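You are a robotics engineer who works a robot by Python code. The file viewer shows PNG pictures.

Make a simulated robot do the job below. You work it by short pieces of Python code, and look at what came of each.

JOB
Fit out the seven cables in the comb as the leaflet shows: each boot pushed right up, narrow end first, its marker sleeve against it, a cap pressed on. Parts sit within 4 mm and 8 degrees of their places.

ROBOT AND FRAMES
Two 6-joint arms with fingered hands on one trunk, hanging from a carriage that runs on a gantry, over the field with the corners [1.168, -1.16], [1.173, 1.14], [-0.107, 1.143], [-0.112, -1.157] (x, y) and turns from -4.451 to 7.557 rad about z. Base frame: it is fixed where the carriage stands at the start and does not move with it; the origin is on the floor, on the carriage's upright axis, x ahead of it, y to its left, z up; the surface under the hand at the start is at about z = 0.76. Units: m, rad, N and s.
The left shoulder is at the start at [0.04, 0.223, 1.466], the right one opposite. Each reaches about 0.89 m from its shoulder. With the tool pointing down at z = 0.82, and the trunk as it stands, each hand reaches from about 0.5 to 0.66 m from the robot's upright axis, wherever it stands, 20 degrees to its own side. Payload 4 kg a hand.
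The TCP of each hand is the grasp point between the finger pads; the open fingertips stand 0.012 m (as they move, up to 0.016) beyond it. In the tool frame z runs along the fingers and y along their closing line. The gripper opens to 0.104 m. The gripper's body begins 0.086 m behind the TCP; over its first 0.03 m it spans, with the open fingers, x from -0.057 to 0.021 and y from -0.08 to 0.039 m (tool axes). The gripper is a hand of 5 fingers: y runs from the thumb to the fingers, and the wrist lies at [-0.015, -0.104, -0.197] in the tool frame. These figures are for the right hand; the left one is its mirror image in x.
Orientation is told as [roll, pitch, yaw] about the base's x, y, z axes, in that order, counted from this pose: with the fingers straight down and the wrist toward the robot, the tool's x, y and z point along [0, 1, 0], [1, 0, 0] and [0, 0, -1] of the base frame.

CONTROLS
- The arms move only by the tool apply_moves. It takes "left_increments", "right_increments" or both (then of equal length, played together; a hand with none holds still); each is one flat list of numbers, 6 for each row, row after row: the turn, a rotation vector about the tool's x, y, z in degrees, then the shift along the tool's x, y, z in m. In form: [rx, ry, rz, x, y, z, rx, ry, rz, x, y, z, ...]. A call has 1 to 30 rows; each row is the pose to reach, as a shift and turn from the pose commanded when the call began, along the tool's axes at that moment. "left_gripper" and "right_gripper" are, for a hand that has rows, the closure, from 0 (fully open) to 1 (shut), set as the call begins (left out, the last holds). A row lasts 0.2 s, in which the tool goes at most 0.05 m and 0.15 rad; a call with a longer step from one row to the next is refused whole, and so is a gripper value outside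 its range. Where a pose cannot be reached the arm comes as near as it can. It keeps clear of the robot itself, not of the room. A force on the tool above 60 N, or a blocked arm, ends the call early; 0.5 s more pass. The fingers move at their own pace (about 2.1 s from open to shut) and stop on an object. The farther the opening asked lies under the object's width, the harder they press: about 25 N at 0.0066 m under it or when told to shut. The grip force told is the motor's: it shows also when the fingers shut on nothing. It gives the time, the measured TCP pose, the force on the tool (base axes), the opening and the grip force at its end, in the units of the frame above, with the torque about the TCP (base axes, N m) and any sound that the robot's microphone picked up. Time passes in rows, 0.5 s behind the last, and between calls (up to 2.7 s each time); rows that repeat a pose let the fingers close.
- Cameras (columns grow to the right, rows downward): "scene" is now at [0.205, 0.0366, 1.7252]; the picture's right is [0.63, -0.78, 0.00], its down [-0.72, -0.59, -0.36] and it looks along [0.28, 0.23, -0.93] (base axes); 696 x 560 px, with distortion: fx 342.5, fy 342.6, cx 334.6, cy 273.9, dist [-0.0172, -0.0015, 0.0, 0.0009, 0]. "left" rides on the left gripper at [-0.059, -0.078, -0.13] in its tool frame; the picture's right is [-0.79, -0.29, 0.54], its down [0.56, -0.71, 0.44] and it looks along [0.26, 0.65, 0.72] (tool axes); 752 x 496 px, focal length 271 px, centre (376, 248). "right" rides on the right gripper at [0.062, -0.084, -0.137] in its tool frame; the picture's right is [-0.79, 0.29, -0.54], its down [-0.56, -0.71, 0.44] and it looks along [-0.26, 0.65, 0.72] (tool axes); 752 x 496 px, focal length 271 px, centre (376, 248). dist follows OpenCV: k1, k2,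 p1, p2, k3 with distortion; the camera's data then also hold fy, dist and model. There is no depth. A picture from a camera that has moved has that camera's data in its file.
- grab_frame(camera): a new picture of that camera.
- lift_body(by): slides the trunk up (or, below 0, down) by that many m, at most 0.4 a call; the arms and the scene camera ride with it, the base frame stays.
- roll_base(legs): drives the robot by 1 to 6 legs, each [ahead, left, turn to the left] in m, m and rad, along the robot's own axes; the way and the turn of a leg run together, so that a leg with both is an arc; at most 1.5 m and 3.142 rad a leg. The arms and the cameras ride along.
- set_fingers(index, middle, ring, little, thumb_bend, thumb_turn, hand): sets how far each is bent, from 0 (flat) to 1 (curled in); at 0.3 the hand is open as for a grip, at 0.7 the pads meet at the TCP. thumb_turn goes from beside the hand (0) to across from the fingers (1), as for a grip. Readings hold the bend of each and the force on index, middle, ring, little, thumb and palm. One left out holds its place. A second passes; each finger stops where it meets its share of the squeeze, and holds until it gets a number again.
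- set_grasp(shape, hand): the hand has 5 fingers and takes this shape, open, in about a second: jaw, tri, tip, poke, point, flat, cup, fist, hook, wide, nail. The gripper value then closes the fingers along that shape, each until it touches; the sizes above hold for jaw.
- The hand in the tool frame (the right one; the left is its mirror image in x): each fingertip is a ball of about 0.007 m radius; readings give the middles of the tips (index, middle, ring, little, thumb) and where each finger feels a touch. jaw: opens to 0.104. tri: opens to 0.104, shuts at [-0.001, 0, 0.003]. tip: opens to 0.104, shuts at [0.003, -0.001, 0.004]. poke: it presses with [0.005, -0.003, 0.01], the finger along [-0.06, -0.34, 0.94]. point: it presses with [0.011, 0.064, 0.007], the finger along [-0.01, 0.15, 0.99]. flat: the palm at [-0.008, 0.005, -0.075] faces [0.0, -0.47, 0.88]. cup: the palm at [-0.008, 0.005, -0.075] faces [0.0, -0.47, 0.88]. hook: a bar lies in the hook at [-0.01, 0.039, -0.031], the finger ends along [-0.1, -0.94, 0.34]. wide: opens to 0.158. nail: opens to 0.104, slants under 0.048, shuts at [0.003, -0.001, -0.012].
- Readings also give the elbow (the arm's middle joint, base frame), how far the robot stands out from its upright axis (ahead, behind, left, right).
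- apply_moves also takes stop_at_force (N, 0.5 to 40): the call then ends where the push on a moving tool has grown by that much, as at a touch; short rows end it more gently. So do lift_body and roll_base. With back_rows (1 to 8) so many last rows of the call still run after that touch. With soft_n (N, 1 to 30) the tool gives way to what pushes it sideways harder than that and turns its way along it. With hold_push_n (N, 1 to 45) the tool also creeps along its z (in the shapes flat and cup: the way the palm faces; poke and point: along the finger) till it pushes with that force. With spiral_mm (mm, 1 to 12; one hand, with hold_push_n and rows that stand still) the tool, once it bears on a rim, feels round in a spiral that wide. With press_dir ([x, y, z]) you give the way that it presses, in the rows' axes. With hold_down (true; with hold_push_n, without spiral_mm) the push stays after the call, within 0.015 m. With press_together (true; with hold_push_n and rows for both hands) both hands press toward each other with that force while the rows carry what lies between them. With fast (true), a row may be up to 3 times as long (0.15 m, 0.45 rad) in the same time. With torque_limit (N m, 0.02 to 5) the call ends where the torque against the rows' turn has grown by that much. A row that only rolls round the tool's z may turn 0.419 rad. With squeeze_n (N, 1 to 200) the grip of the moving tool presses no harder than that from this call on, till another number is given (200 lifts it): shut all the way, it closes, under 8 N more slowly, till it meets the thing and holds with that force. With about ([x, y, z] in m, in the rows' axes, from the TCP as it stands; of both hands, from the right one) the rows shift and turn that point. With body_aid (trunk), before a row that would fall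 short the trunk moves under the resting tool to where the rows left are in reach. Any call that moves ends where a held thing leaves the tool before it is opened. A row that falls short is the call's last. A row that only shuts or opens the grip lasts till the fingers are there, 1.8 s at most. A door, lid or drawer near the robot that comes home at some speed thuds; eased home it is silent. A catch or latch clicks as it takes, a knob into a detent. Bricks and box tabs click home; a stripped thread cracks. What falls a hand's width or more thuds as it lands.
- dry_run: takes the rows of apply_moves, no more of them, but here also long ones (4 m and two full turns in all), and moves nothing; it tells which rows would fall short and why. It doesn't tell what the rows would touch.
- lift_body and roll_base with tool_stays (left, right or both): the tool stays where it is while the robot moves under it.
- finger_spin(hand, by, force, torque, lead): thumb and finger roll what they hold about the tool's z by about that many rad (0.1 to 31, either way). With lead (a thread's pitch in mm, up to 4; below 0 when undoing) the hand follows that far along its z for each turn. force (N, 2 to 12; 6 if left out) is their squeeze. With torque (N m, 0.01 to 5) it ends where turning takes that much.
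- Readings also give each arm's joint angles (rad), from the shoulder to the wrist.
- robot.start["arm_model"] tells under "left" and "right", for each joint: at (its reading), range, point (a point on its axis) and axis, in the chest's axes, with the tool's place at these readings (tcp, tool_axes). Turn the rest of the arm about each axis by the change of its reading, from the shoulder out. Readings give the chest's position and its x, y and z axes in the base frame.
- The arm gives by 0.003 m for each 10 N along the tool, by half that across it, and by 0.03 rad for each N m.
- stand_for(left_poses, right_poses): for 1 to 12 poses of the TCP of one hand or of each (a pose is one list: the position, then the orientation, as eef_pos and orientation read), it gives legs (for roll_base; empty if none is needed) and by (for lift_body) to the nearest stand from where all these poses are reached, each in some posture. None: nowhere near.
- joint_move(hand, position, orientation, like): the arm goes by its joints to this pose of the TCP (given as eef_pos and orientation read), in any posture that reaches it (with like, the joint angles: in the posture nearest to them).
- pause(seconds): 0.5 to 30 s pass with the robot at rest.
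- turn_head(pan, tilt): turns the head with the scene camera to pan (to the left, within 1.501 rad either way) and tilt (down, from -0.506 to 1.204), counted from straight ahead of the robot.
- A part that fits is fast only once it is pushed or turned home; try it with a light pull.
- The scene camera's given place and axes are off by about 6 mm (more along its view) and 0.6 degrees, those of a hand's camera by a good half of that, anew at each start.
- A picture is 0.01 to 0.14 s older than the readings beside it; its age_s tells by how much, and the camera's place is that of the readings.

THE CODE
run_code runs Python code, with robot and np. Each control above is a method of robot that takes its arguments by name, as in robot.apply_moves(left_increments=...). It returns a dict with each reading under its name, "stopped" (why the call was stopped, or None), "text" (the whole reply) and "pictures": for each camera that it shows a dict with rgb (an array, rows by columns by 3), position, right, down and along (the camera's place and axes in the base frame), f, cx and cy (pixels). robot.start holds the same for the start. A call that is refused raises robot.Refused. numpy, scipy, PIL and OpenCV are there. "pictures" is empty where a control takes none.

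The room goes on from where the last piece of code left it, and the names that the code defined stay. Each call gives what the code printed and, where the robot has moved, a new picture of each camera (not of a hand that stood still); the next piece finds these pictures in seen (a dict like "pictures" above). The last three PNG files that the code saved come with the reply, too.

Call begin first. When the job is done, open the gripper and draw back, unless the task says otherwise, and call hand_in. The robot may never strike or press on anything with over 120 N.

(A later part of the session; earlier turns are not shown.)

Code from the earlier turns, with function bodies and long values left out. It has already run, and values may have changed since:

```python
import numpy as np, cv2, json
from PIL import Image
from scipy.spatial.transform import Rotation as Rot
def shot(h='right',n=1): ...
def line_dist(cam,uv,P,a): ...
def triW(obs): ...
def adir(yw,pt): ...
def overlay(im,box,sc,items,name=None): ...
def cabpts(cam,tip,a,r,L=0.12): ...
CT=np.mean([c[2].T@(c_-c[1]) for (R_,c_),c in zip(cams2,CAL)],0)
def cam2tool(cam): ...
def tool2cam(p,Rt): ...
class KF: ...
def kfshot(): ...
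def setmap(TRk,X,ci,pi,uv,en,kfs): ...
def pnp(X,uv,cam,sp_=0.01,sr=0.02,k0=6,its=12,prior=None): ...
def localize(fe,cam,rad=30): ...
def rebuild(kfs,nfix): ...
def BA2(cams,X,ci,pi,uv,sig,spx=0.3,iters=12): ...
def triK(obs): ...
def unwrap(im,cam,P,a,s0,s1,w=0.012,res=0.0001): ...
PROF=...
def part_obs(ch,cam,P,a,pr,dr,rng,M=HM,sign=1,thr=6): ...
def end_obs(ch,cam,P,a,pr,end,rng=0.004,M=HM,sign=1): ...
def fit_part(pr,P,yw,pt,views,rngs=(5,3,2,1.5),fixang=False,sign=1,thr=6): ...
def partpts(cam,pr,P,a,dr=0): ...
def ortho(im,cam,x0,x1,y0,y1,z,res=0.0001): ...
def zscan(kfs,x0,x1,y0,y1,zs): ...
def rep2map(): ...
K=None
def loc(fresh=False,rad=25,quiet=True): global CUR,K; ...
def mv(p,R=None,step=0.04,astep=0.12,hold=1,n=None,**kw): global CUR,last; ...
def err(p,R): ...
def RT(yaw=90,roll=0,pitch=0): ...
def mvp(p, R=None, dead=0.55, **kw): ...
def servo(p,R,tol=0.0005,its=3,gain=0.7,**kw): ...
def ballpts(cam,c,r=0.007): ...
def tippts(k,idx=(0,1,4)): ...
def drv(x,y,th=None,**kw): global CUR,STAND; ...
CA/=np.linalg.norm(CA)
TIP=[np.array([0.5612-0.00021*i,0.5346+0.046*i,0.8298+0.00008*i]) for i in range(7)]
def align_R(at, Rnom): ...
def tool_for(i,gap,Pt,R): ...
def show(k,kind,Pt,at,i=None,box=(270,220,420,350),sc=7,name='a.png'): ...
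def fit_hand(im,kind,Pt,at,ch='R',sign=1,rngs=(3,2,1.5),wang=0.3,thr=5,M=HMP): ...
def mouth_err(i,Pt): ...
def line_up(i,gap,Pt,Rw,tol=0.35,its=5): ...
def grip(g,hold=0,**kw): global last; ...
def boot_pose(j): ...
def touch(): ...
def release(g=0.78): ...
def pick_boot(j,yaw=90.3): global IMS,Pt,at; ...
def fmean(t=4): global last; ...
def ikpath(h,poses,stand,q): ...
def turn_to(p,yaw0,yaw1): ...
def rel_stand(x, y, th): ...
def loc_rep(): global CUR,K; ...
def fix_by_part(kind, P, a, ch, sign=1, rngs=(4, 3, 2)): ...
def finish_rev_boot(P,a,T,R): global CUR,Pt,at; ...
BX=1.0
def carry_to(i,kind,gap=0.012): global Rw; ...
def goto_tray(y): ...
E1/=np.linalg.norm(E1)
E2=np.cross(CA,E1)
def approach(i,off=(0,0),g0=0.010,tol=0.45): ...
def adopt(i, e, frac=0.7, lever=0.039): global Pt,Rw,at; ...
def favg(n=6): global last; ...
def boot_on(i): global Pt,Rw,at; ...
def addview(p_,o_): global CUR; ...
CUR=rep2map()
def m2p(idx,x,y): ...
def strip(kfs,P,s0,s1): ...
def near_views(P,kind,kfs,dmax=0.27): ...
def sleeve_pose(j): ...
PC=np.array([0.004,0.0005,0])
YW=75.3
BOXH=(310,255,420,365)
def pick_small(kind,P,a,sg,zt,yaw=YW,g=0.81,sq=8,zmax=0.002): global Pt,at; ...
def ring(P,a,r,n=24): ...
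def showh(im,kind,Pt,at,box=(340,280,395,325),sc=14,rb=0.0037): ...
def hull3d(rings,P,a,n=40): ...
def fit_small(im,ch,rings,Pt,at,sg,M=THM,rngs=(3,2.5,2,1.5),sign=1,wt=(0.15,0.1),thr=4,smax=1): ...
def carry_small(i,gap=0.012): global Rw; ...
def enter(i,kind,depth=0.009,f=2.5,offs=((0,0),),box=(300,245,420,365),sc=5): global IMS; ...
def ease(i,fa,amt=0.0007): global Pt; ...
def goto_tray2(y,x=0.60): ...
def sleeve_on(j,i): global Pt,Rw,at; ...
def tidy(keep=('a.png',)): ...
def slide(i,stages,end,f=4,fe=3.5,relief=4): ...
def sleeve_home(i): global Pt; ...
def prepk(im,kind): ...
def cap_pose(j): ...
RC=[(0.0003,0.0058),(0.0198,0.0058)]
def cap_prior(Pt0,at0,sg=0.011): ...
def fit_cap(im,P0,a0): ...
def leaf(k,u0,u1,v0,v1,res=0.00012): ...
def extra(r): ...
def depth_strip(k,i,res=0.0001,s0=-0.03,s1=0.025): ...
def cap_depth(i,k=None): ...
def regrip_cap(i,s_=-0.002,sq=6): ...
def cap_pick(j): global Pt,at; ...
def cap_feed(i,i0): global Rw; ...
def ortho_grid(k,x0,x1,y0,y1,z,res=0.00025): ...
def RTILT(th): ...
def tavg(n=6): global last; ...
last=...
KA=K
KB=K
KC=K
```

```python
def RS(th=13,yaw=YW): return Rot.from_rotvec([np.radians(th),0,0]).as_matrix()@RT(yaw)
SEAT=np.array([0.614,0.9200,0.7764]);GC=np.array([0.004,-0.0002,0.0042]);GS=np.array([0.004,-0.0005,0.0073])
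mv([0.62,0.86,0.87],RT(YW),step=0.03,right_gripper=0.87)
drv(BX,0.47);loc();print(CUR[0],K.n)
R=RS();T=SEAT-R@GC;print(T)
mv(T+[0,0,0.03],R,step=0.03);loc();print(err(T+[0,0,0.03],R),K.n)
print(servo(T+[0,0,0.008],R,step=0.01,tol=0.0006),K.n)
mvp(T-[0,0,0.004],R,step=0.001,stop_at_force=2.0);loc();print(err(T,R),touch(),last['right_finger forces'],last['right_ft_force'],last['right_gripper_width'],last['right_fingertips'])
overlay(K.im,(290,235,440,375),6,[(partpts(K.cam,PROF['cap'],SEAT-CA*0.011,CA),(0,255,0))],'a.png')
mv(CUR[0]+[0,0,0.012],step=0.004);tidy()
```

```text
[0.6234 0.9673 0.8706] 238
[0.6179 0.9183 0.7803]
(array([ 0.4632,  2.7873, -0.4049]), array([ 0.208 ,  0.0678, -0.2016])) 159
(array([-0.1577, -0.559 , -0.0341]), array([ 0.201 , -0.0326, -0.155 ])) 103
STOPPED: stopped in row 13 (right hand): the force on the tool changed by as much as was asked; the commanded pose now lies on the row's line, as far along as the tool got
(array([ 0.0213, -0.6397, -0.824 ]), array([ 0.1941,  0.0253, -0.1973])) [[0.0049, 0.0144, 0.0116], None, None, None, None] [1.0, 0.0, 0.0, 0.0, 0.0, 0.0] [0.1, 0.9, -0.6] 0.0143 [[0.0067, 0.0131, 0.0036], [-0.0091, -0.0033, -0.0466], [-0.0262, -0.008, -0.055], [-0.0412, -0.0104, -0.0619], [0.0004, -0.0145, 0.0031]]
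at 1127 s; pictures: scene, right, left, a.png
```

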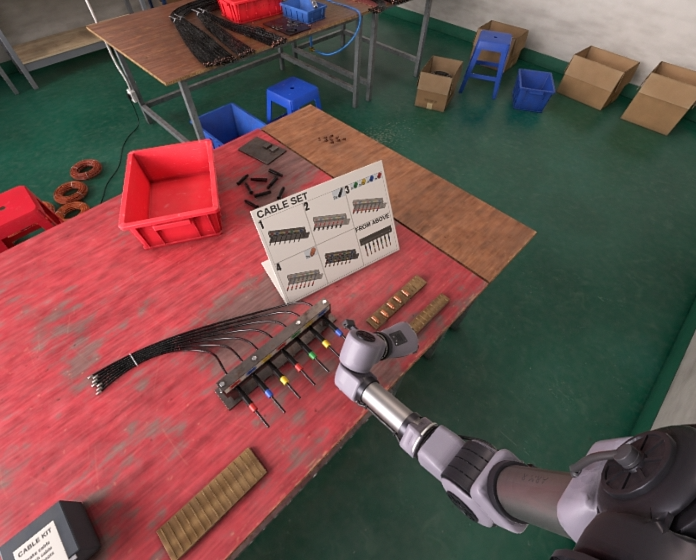

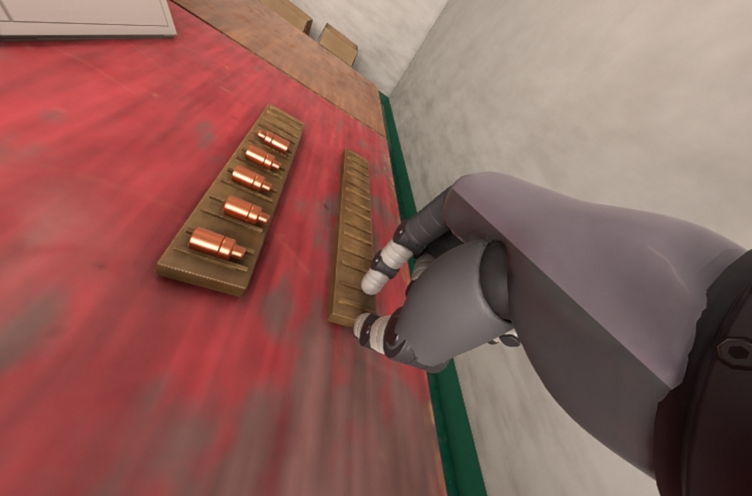

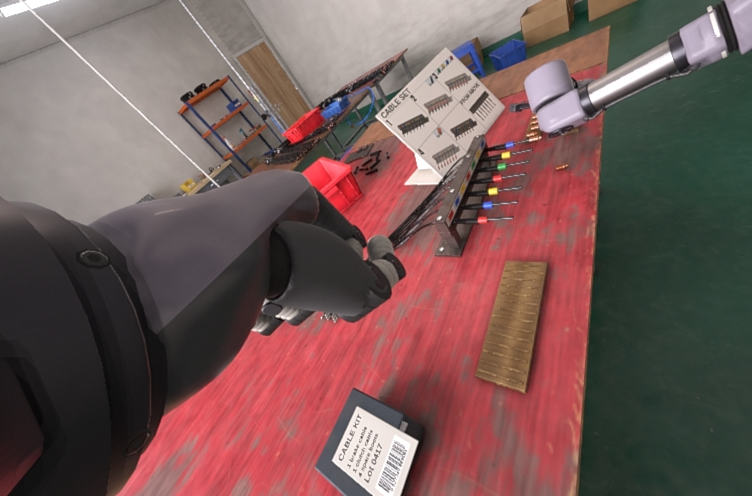

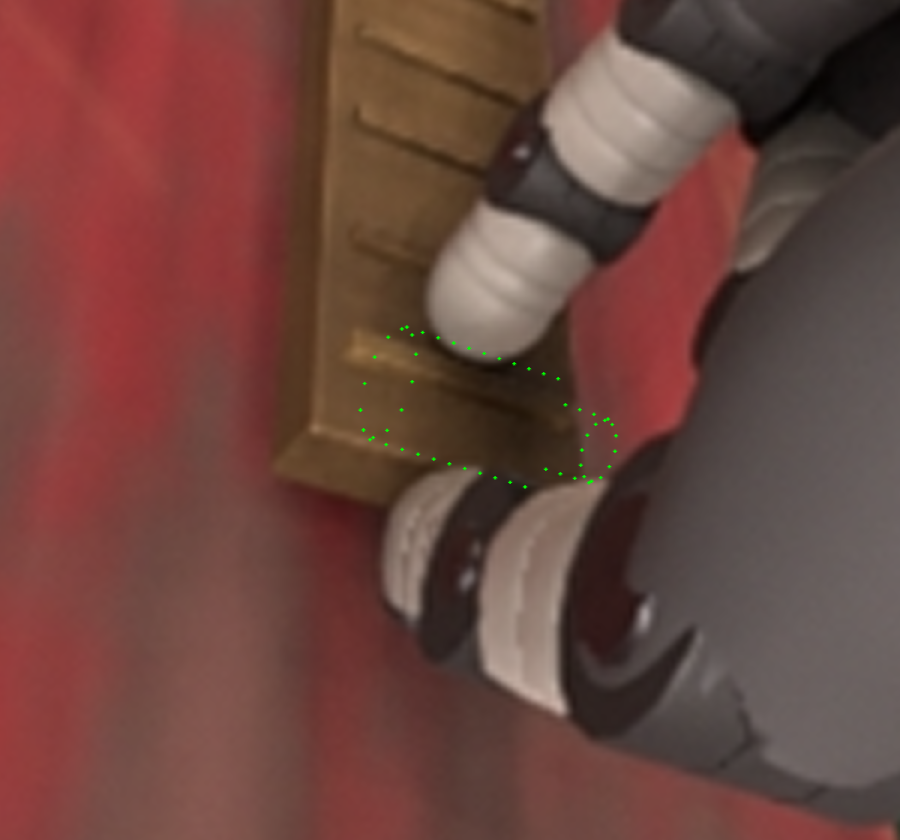

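```python
def path(wps,hold=0,**kw):
    # wps: (p,R,n) in the map frame
    global CUR,last
    p0,R0=CUR;rows=[];pa,Ra=p0,R0
    for p,R,n in wps:
        p=np.array(p,float);rv=Rot.from_matrix(Ra.T@R).as_rotvec()
        for t_ in np.arange(1,n+1)/n:
            pi_=pa+(p-pa)*t_;Ri=Ra@Rot.from_rotvec(rv*t_).as_matrix()
            rows.append(np.r_[np.degrees(Rot.from_matrix(R0.T@Ri).as_rotvec()),R0.T@(pi_-p0)].tolist())
        pa,Ra=p,R
    rows+=[rows[-1]]*hold
    last=robot.apply_moves(right_increments=[float(v) for r in rows for v in r],**kw)
    g=rep2map()
    if last['stopped']: print('STOPPED',last['stopped']);CUR=g
    elif np.linalg.norm(g[0]-pa)>0.006: print('SHORT',last['text'][:200]);CUR=g
    else: CUR=(pa,Ra)
def cap_down(P,a,zt,yaw=YW,g=0.83,sg=0.011,zmax=0.002):
    R=RT(yaw);G=P+a*sg;T=G-R@PC;T[2]=zt
    mv([T[0],T[1],zt+0.035],R,step=0.03,right_gripper=g);loc()
    e=servo([T[0],T[1],zt+0.011],R,step=0.01,tol=0.0007);print('above',e,last['right_gripper_width'],K.n)
    i0=overlay(K.im,BOXH,5,[(partpts(K.cam,PROF['cap'],P,a),(0,255,0))])
    mvp(T-[0,0,0.002],R,step=0.0012,stop_at_force=2.2);loc();print('down',err(T,R)[0],last['right_finger forces'],touch())
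    i1=overlay(K.im,BOXH,5,[(partpts(K.cam,PROF['cap'],P,a),(0,255,0))])
    Image.fromarray(np.hstack([i0,i1])).save('b.png')
    assert CUR[0][2]<T[2]+zmax,'too high'
def seat_from_pick(sq=6):
    R=RS();T1=SEAT-R@GS;T=SEAT-R@GC
    grip(1.0,hold=3,squeeze_n=sq);w0=last['right_gripper_width'];p=CUR[0].copy()
    up=np.array([p[0],p[1],max(p[2]+0.014,0.795)]);ab=T1+[0,0,0.013]
    n=max(4,int(np.ceil(np.linalg.norm(ab-up)/0.025)))
    path([(up,CUR[1],3),(ab,R,n),(T1+[0,0,0.004],R,2)],hold=1);w1=last['right_gripper_width'];t1=touch()
    loc();print('w',w0,w1,t1,err(T1,R),K.n)
    ims=[overlay(K.im,BOXH,4,[(partpts(K.cam,PROF['cap'],SEAT-CA*0.011,CA),(0,255,0))])]
    assert w1>0.004,'lost'
    mvp(T1-[0,0,0.0008],R,step=0.0012,stop_at_force=2.5);print('set',last['right_gripper_width'],touch(),last['right_ft_force'])
    grip(0.87,hold=1);loc();print('open',err(T1,R)[0],last['right_gripper_width'],last['right_finger forces'])
    ims.append(overlay(K.im,BOXH,4,[(partpts(K.cam,PROF['cap'],SEAT-CA*0.011,CA),(0,255,0))]))
    mvp(T,R,step=0.001,stop_at_force=2.0);loc();print('low',err(T,R)[0],last['right_finger forces'],touch())
    ims.append(overlay(K.im,BOXH,4,[(partpts(K.cam,PROF['cap'],SEAT-CA*0.011,CA),(0,255,0))]))
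    Image.fromarray(np.hstack(ims)).save('a.png')
mv([0.60,0.925,0.825],RT(YW),step=0.02,right_gripper=0.83);loc()
P,a=cap_pose(0);cap_down(P,a,0.7843-0.00012*6)
seat_from_pick()
```

```text
above (array([ 0.2656,  0.5761, -0.1122]), array([ 0.0972, -0.0344,  0.1204])) 0.0182 100
STOPPED: stopped in row 12 (right hand): the force on the tool changed by as much as was asked; the commanded pose now lies on the row's line, as far along as the tool got
down [-0.6065  1.0365 -0.1749] [0.8, 0.1, 0.0, 0.1, 0.1, 0.0] [[0.0108, 0.0162, 0.0123], None, None, None, None]
w 0.0107 0.0107 [[0.0054, 0.0039, 0.0048], None, None, None, [0.0024, -0.0073, 0.0042]] (array([0.406 , 0.843 , 3.1883]), array([ 0.0407, -0.0992,  0.2215])) 94
set 0.0107 [[0.0051, 0.0034, 0.0038], None, None, None, [0.0024, -0.0066, 0.0037]] [0.0, 0.9, -0.1]
open [ 0.2975 -0.4887  0.3438] 0.0124 [0.2, 0.0, 0.0, 0.0, 0.3, 0.1]
low [-0.4907  0.285  -1.0837] [1.2, 0.0, 0.0, 0.0, 0.8, 0.0] [[0.0038, 0.0073, 0.0073], None, None, None, [0.0015, -0.0068, 0.003]]
at 1141 s; pictures: scene, right, b.png, a.png
```

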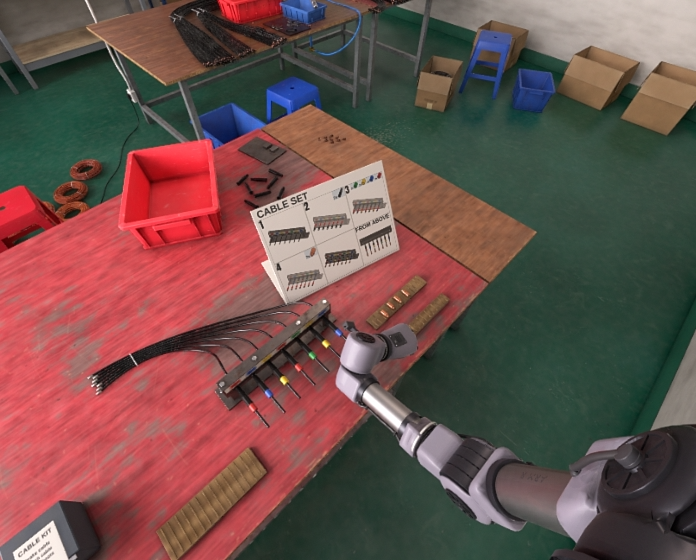

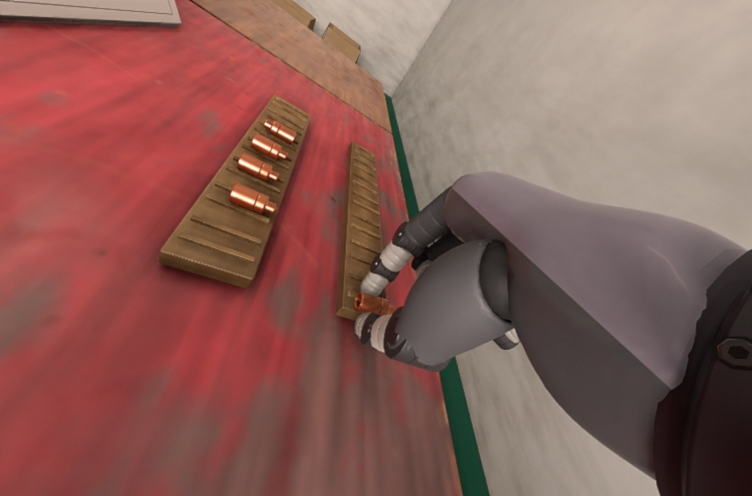

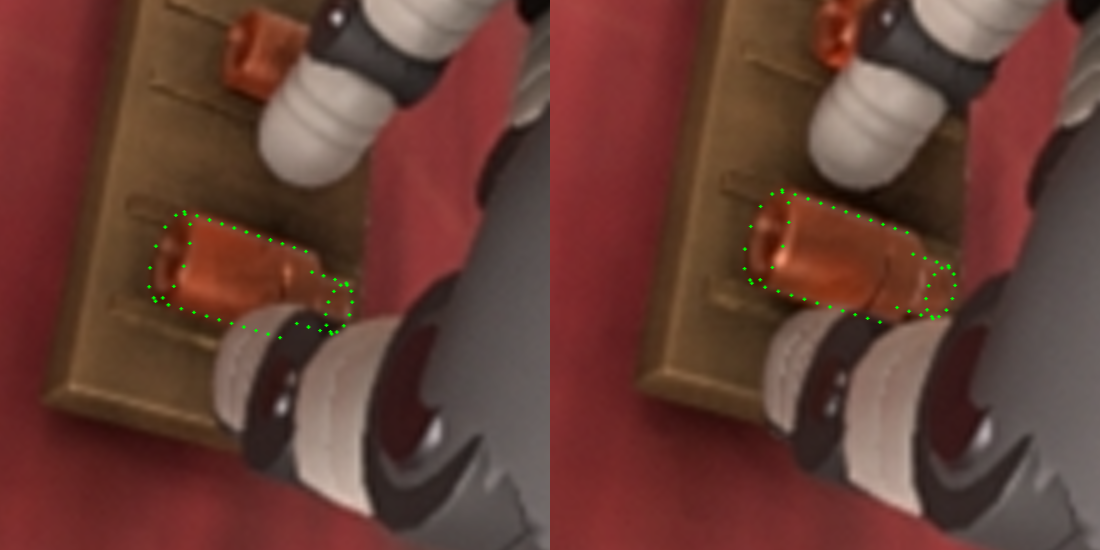

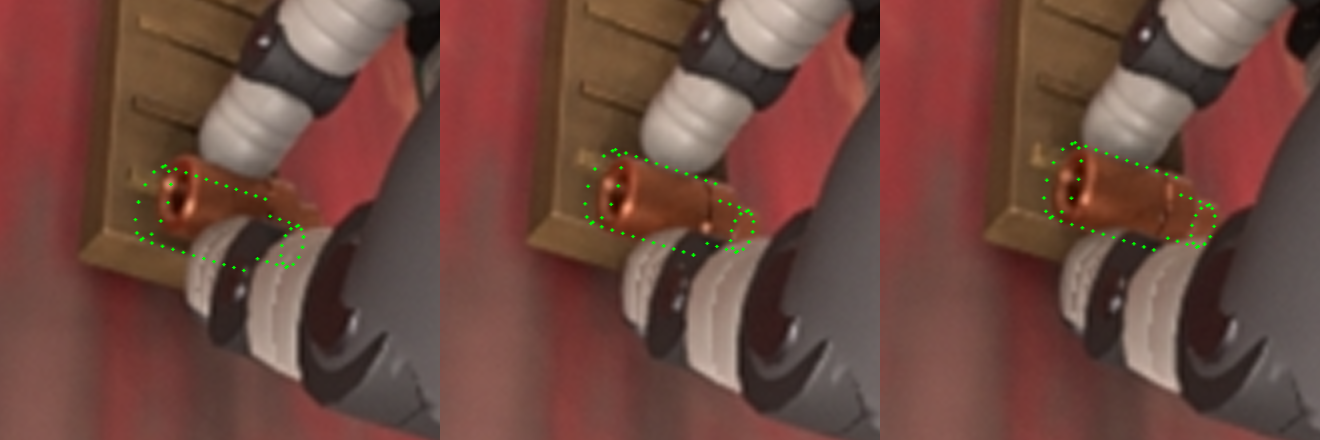

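```python
grip(1.0,hold=4,squeeze_n=6);print(last['right_gripper_width'],touch(),last['right_finger forces'])
mv(CUR[0]+[0,0,0.004],step=0.002,hold=1);print(tavg(6))
mv([0.6175,0.934,0.795],RT(YW),step=0.005);loc();print(tavg(6))
im=shot(n=4)['rgb']
a0=np.array([-0.95,0.31,0.02]);a0/=np.linalg.norm(a0);P0c=np.array([0.004,-0.0005,0.004])-a0*0.010
Pt,at,info=fit_cap(im,P0c,a0);print(P0c,Pt,at,info)
Image.fromarray(np.hstack([showh(im,'cap',Pt,at,box=(340,275,400,325),sc=12),overlay(im,(340,275,400,325),12,[])])).save('a.png');tidy()
```

```text
0.0129 [[0.005, 0.005, 0.0026], None, None, None, [0.0007, -0.0063, 0.0032]] [4.2, 0.0, 0.0, 0.0, 4.0, 0.0]
(array([ 4.7,  5.1,  3.1,  1.2, -7. ,  2.4]), np.float64(13.0), [4.0, 0.0, 0.0, 0.0, 3.9, 0.0], array([  6.9,   8.7,   3. ,   0.1, -12. ,   2.1]))
(array([ 5.4,  5.1,  2.9,  1.9, -7.3,  2.9]), np.float64(12.2), [4.1, 0.1, 0.0, 0.1, 4.2, 0.0], array([  6.9,   8.7,   3. ,   0.1, -12. ,   2.1]))
[ 0.0135 -0.0036  0.0038] [ 0.0125 -0.0025  0.0034] [-0.9501  0.3104  0.0311] (array([-0.76,  1.27,  0.23, -0.59, -0.13,  0.14]), 40)
at 1151 s; pictures: scene, right, a.png
```

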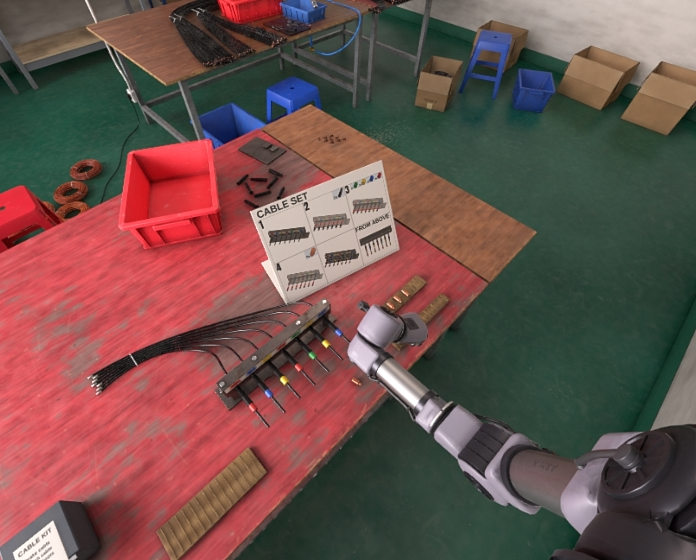

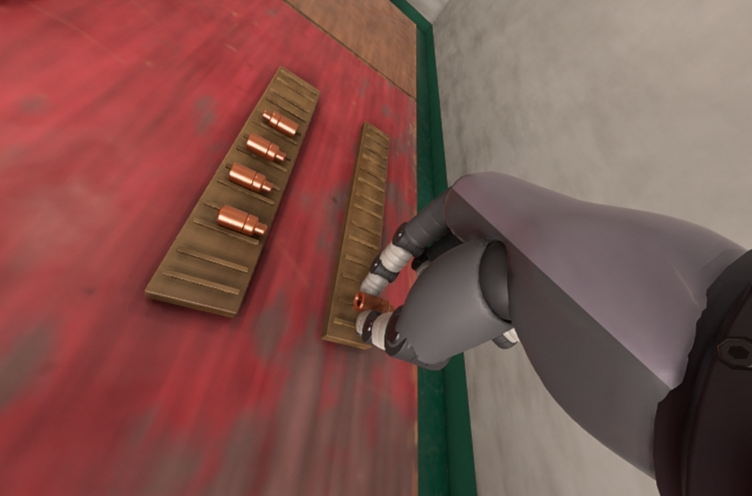

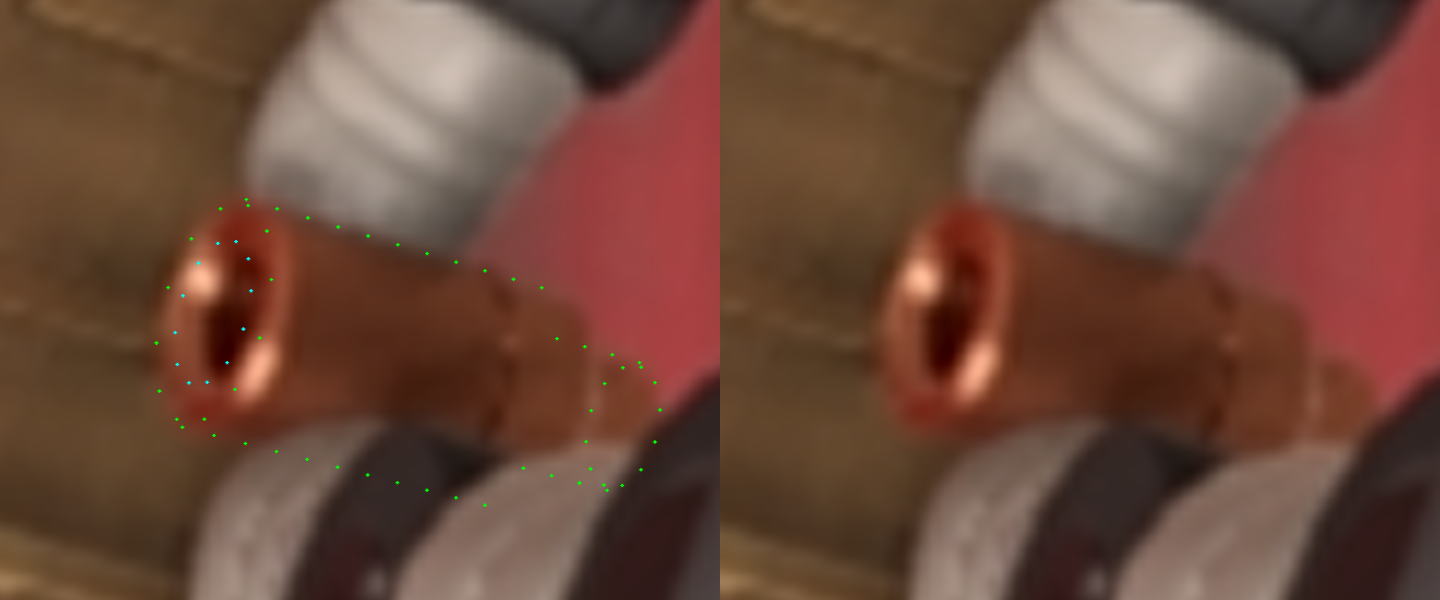

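```python
Pt=Pt+[0.0001,-0.00015,-0.00025]
i0=showh(im,'cap',Pt,at,box=(340,275,400,325),sc=8)
carry_small(5);print(tavg(4))
Image.fromarray(np.hstack([i0,showh(shot(n=2)['rgb'],'cap',Pt,at,box=(340,275,400,325),sc=8)])).save('c.png')
Rw=align_R(at,RT(YW))
ok=enter(5,'cap',depth=0.008,f=3,offs=((0,0),),sc=5);print(ok,last['right_gripper_width'],touch());tidy(('a.png','c.png'))
```

```text
(array([ 4.9,  6.1,  2.8,  2.2, -6.1,  3. ]), np.float64(10.2), [5.1, 0.0, 0.1, 0.0, 5.1, 0.0], array([  5.9,   9.5,   4.2,  -0.3, -11.5,   1.9]))
off (0, 0) lined [ 2.8329 -0.1258  0.0314] in [-7.904  -0.1328 -0.2998] [0.0, 0.1, -0.3]
True 0.0102 [[0.0053, 0.0058, 0.0034], None, None, None, [0.0001, -0.0062, 0.0038]]
at 1164 s; pictures: scene, right, left, c.png, a.png
```

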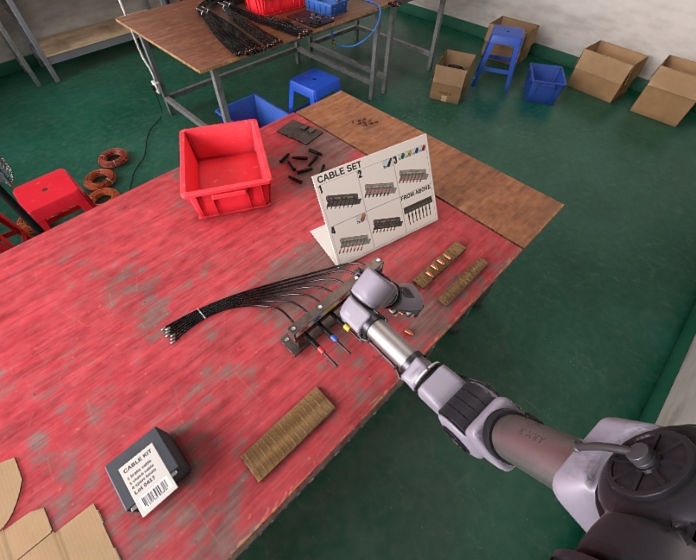

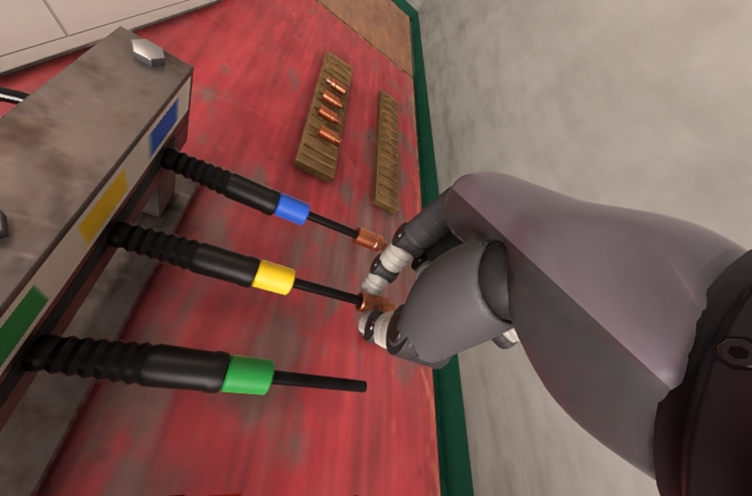

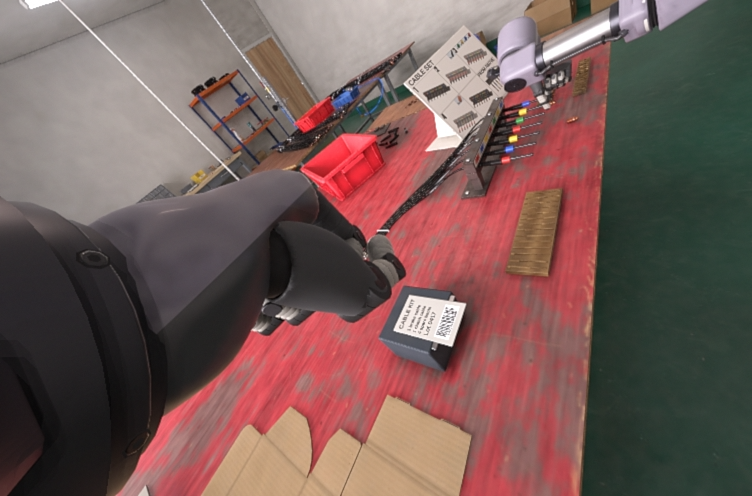

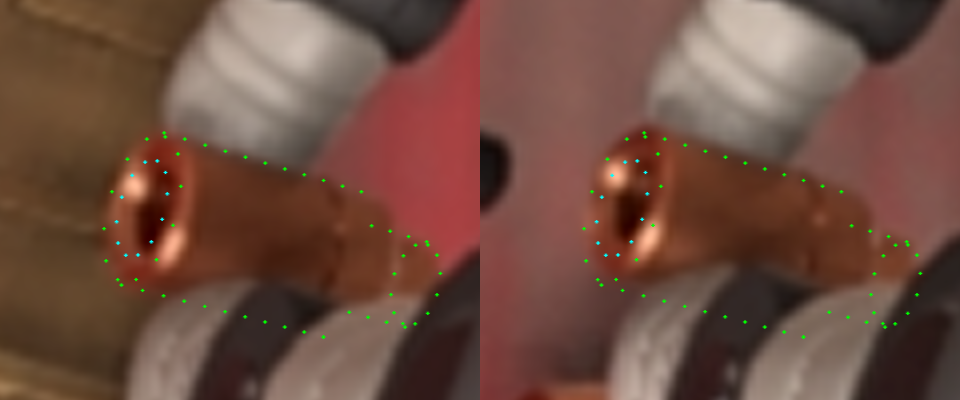

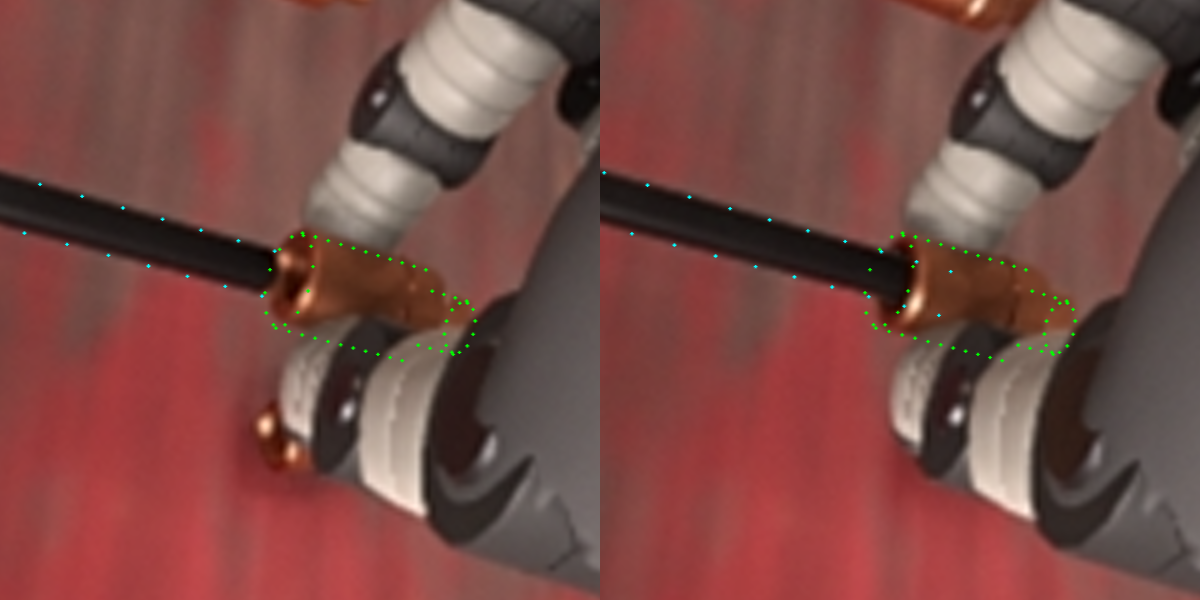

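```python
def cap_press(i,f=9):
    grip(1.0,hold=3,squeeze_n=16);print('sq',last['right_gripper_width'],last['right_finger forces'],touch())
    loc();e=mouth_err(i,Pt)
    r=mv(CUR[0]-CA*(0.019+e[0]/1e3),step=0.0008,stop_at_force=f);print(' F',last['right_ft_force']);loc();print('pressed',mouth_err(i,Pt),'depth',round(cap_depth(i),1),last['right_gripper_width'])
    ims=[depth_strip(K,i)]
    e=mouth_err(i,Pt);p0=CUR[0].copy()
    # take the push off, then a light pull
    r=mv(CUR[0]+CA*0.0012,n=3,hold=2);f0=favg(3);loc();print('eased',mouth_err(i,Pt),f0,round(cap_depth(i),1))
    r=mv(CUR[0]+CA*0.004,step=0.0004,stop_at_force=2.5);f1=favg(3);loc();print('pulled',bool(r['stopped']),mouth_err(i,Pt),f1,round(cap_depth(i),1))
    ims.append(depth_strip(K,i))
    r=mv(CUR[0]-CA*0.008,step=0.0008,stop_at_force=f+1.5);print(' F',last['right_ft_force']);loc();print('pressed',mouth_err(i,Pt),round(cap_depth(i),1))
    mv(CUR[0]+CA*0.0008,n=2,hold=1)
    release();loc();print('final depth',round(cap_depth(i),1));ims.append(depth_strip(K,i))
    Image.fromarray(np.vstack(ims)).save('c.png')
cap_press(5);tidy(('c.png',))
```

```text
sq 0.0082 [15.5, 0.1, 0.0, 0.0, 13.3, 0.0] [[0.005, 0.0065, 0.0039], None, None, None, [-0.0003, -0.0049, 0.0028]]
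 F [5.8, 0.4, 1.8]
pressed [-15.0789  -0.0825  -0.6014] depth -13.1 0.0081
eased [-14.9067  -0.3636  -0.6672] [6.4    0.8667 1.5   ] -13.0
pulled False [-13.433   -0.0247  -0.12  ] [0.7333 0.3    0.6333] -13.4
 F [9.8, 0.2, 1.6]
pressed [-16.0053  -0.1001  -0.9172] -13.5
 open 0.0252 [0.1, 0.0, 0.0, 0.0, 0.1, 0.0]
final depth -13.0
at 1184 s; pictures: scene, right, c.png
```

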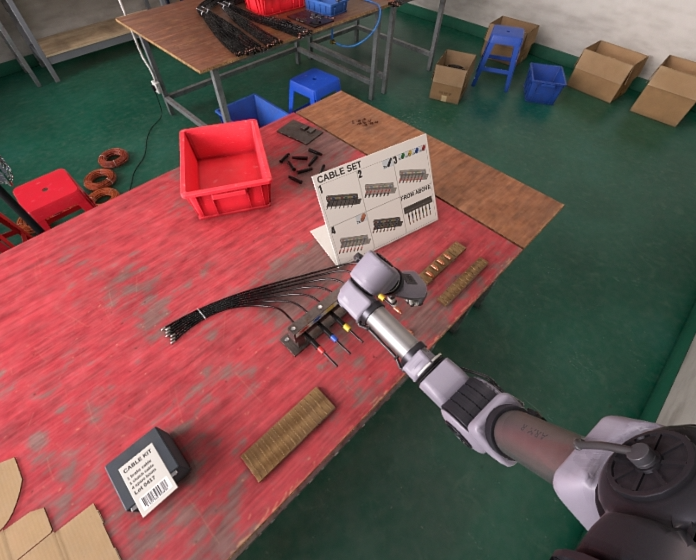

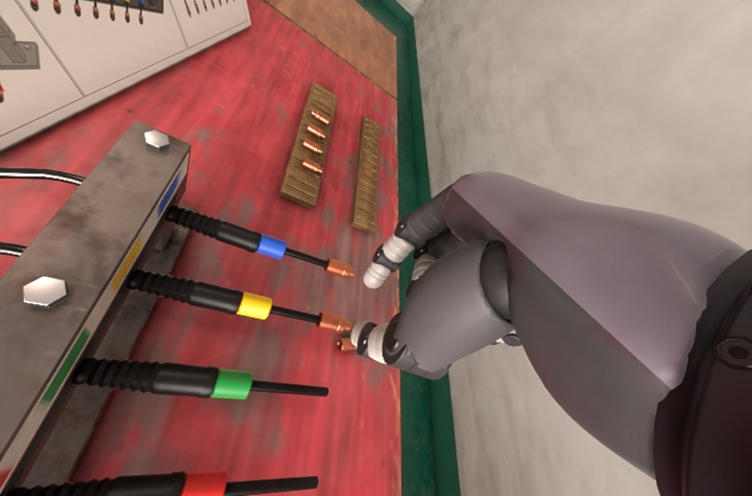

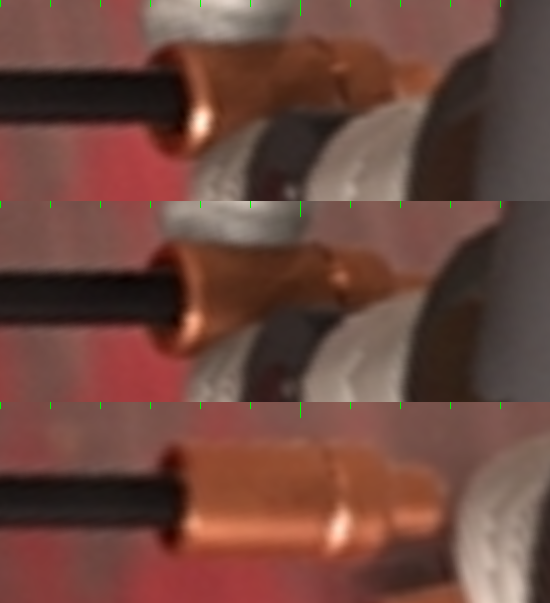

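```python
print('same view',cap_depth(5),cap_depth(6))
def cap_test(i,f=12):
    regrip_cap(i,sq=6);grip(1.0,hold=2,squeeze_n=16);loc();f0=favg(3);x0=CUR[0][0];d0=cap_depth(i)
    r=mv(CUR[0]+CA*0.006,step=0.0004,stop_at_force=2.5);f1=favg(3);loc();print('pulled',bool(r['stopped']),round((CUR[0][0]-x0)*1e3,1),f0,f1,round(d0,1),round(cap_depth(i),1))
    ims=[depth_strip(K,i)]
    r=mv(CUR[0]-CA*0.012,step=0.0008,stop_at_force=f+2);f2=last['right_ft_force'];loc();print('pressed',round((CUR[0][0]-x0)*1e3,1),f2,round(cap_depth(i),1),last['text'].count('click'))
    ims.append(depth_strip(K,i))
    mv(CUR[0]+CA*0.003,n=3,hold=1)
    release();loc();print('final depth',round(cap_depth(i),1));ims.append(depth_strip(K,i))
    Image.fromarray(np.vstack(ims)).save('c.png')
cap_test(5);tidy(('c.png',))
```

```text
same view -13.045664313041163 -13.75541056710038
regrip [-0.1933  0.2868  0.5665] [7.3, 0.0, 0.0, 0.0, 5.6, 0.0] [[0.0055, 0.0038, 0.0054], None, None, None, [0.0009, -0.0066, 0.0036]] [-0.53, 0.85, 0.0]
STOPPED: stopped in row 9 (right hand): the force on the tool changed by as much as was asked; the commanded pose now lies on the row's line, as far along as the tool got
pulled True 0.9 [-0.9333  1.5     0.2333] [-2.4667  2.1333 -1.0333] -12.8 -12.9
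SHORT by 0.0067 time_s: 1199.7
left_eef_pos: [0.5976, -0.0303, 1.1029]
left_orientation: [-0.117, -0.245, 2.308]
left_ft_force: [1.1, -0.5, -0.4]
left_moment: [0.0, 0.0, -0.02]
left_gripper_width: 0.0
left_grip_force
pressed -3.7 [10.1, 0.3, 2.3] -12.9 0
 open 0.0226 [0.1, 0.1, 0.0, 0.0, 0.0, 0.0]
SHORT by 0.0071 time_s: 1204.4
left_eef_pos: [0.5975, -0.031, 1.104]
left_orientation: [-0.115, -0.244, 2.308]
left_ft_force: [-0.4, -0.7, 0.2]
left_moment: [0.02, -0.04, 0.02]
left_gripper_width: 0.0
left_grip_force
final depth -13.2
at 1205 s; pictures: scene, right, c.png
```

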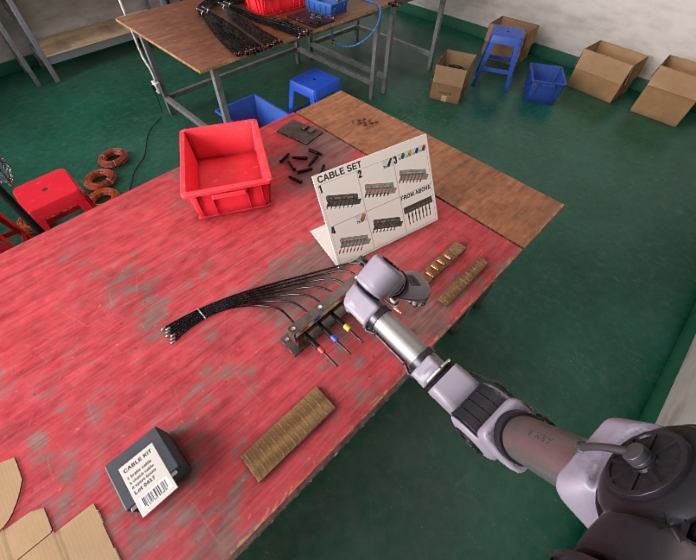

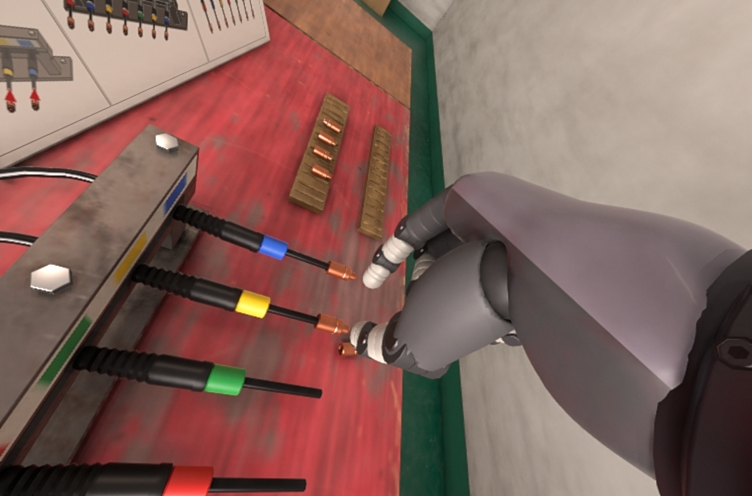

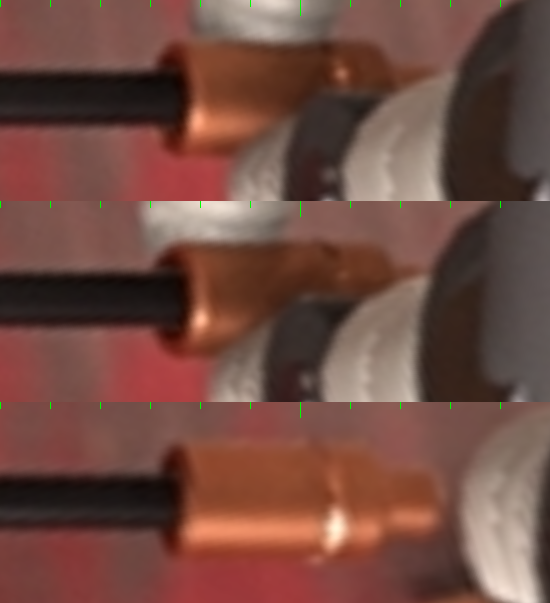

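```python
ims=[]
for i in (6,5,4):
    mv(TIP[i]+[0.035,0.0,0.035],RT(YW),step=0.02);loc();k=K;k.im=shot(n=4)['rgb']
    print(i,K.n,err(TIP[i]+[0.035,0,0.035],RT(YW))[0],round(cap_depth(i),2) if i>4 else '')
    ims.append(depth_strip(k,i,s0=-0.06,s1=0.025))
Image.fromarray(np.vstack(ims)).resize((1700,1206),Image.BICUBIC).save('c.png');tidy(('c.png',))
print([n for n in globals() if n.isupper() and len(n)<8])
```

```text
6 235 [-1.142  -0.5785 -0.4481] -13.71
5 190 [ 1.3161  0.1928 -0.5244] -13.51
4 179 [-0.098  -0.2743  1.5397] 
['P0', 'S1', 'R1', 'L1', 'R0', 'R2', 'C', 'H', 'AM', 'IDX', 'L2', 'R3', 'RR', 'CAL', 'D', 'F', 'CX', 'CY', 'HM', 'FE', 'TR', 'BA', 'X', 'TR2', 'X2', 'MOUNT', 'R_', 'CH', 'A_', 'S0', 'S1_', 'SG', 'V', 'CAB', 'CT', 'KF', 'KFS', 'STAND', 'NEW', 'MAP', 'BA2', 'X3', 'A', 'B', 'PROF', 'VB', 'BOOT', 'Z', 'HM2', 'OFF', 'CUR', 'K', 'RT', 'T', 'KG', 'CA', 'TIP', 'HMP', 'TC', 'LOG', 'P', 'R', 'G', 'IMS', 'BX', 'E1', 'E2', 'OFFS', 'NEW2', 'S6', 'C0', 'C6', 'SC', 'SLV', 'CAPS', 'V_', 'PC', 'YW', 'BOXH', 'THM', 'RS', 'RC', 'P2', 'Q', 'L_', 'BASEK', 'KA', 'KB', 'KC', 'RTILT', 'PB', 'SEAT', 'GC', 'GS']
at 1209 s; pictures: scene, right, c.png
```

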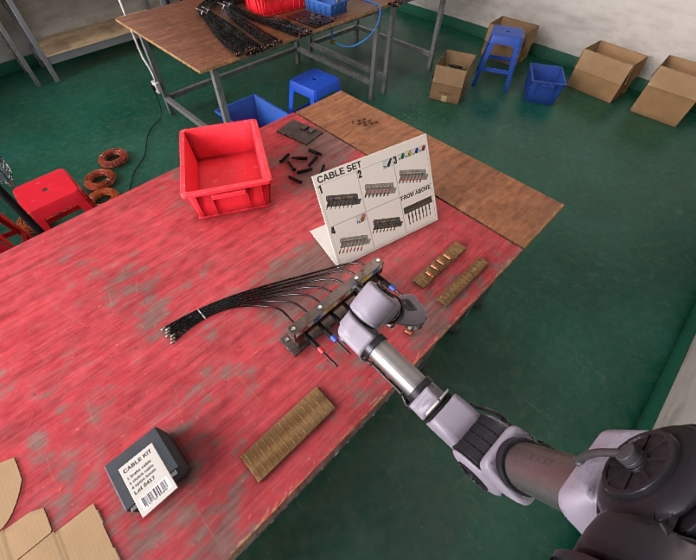

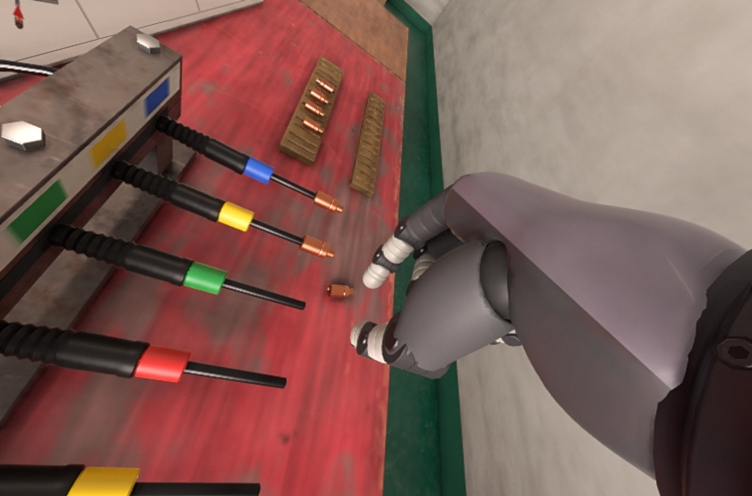

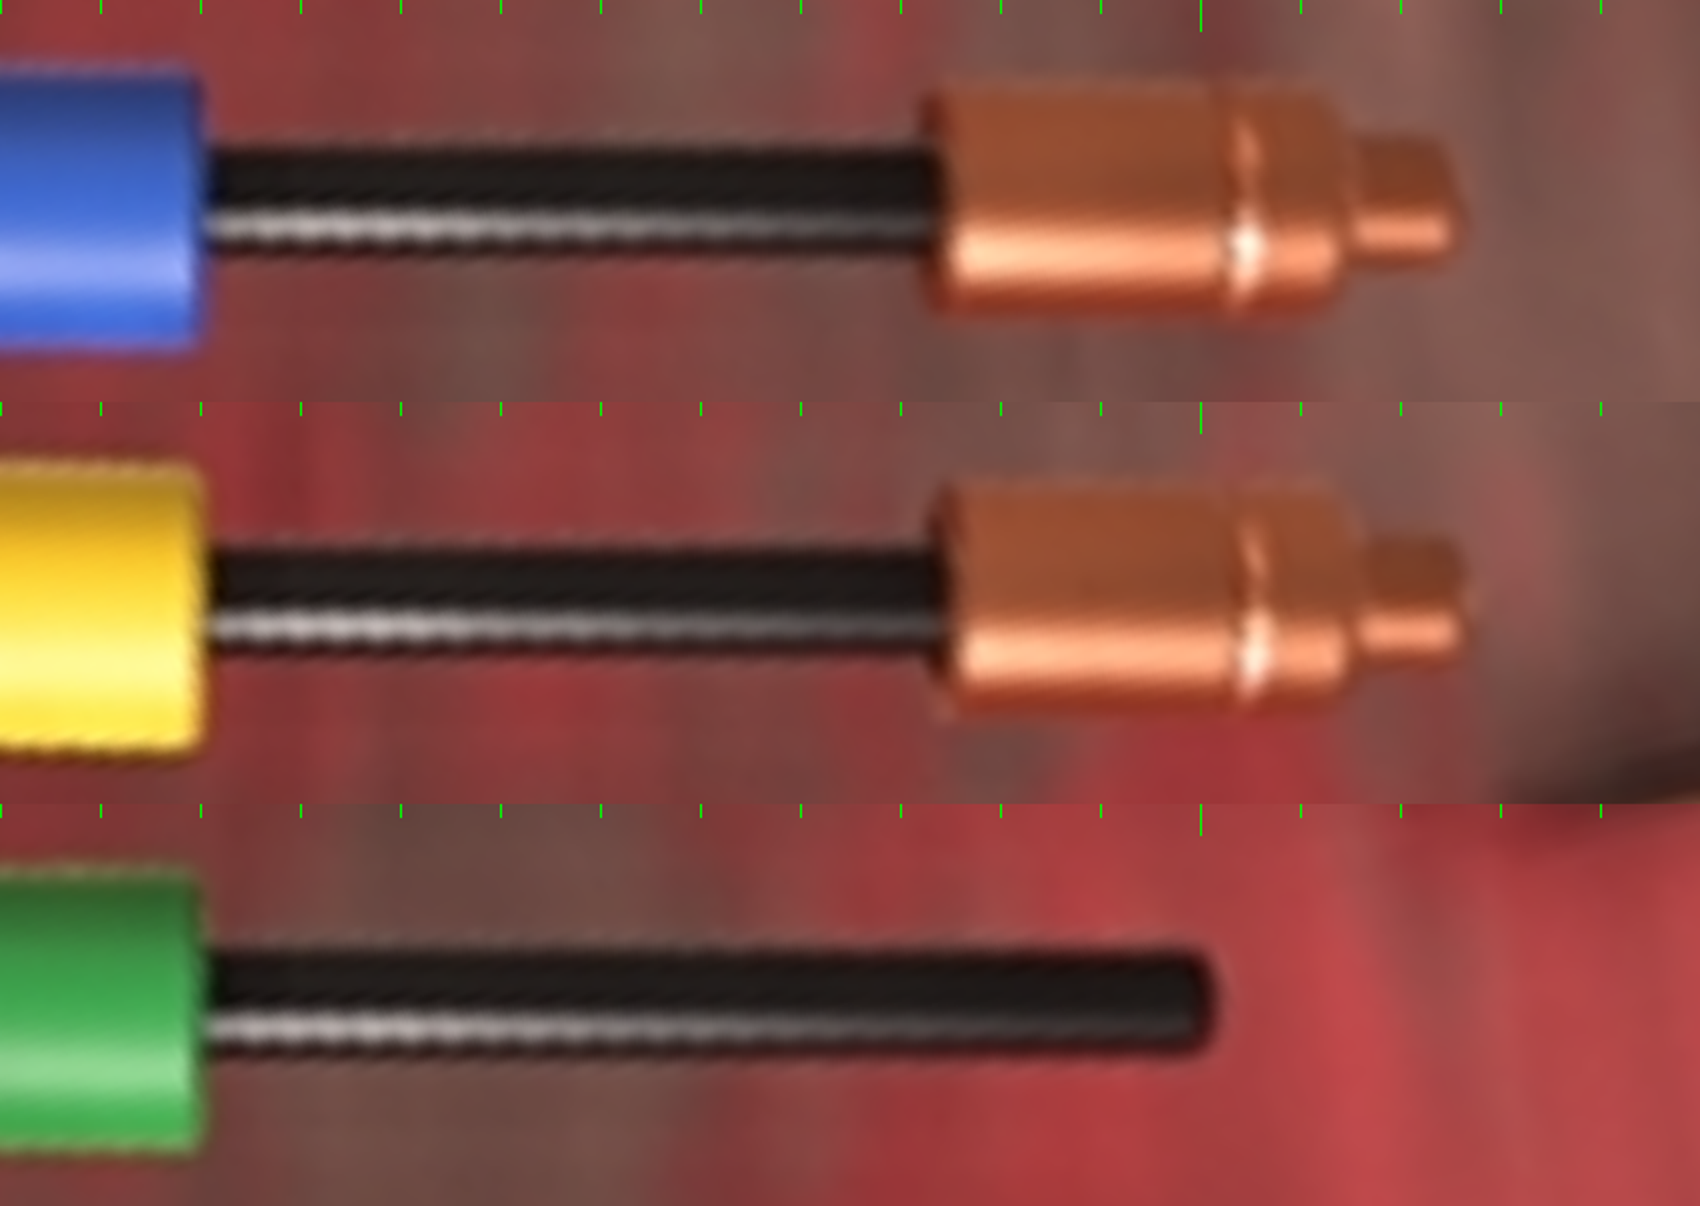

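```python
mv([0.625,0.80,0.875],RT(90),step=0.03,right_gripper=0.83)
drv(BX,0.36);loc()
mv([0.628,0.775,0.82],RT(90),step=0.03);loc();print(CUR[0],K.n)
K.im=shot(n=4)['rgb']
PL=np.array([0.5985,0.7657,0.7659]);aL=np.array([np.cos(np.radians(15)),np.sin(np.radians(15)),0])
o1=overlay(K.im,(300,260,400,360),8,[(partpts(K.cam,PROF['cap'],PL,aL),(0,255,0))])
o2=ortho_grid(K,0.58,0.64,0.74,0.80,0.7659,res=0.000075)
Image.fromarray(np.hstack([o1[:800,:800],o2[:800,:800]])).save('a.png');tidy()
```

```text
[0.6286 0.7759 0.821 ] 135
at 1213 s; pictures: scene, right, left, a.png
```

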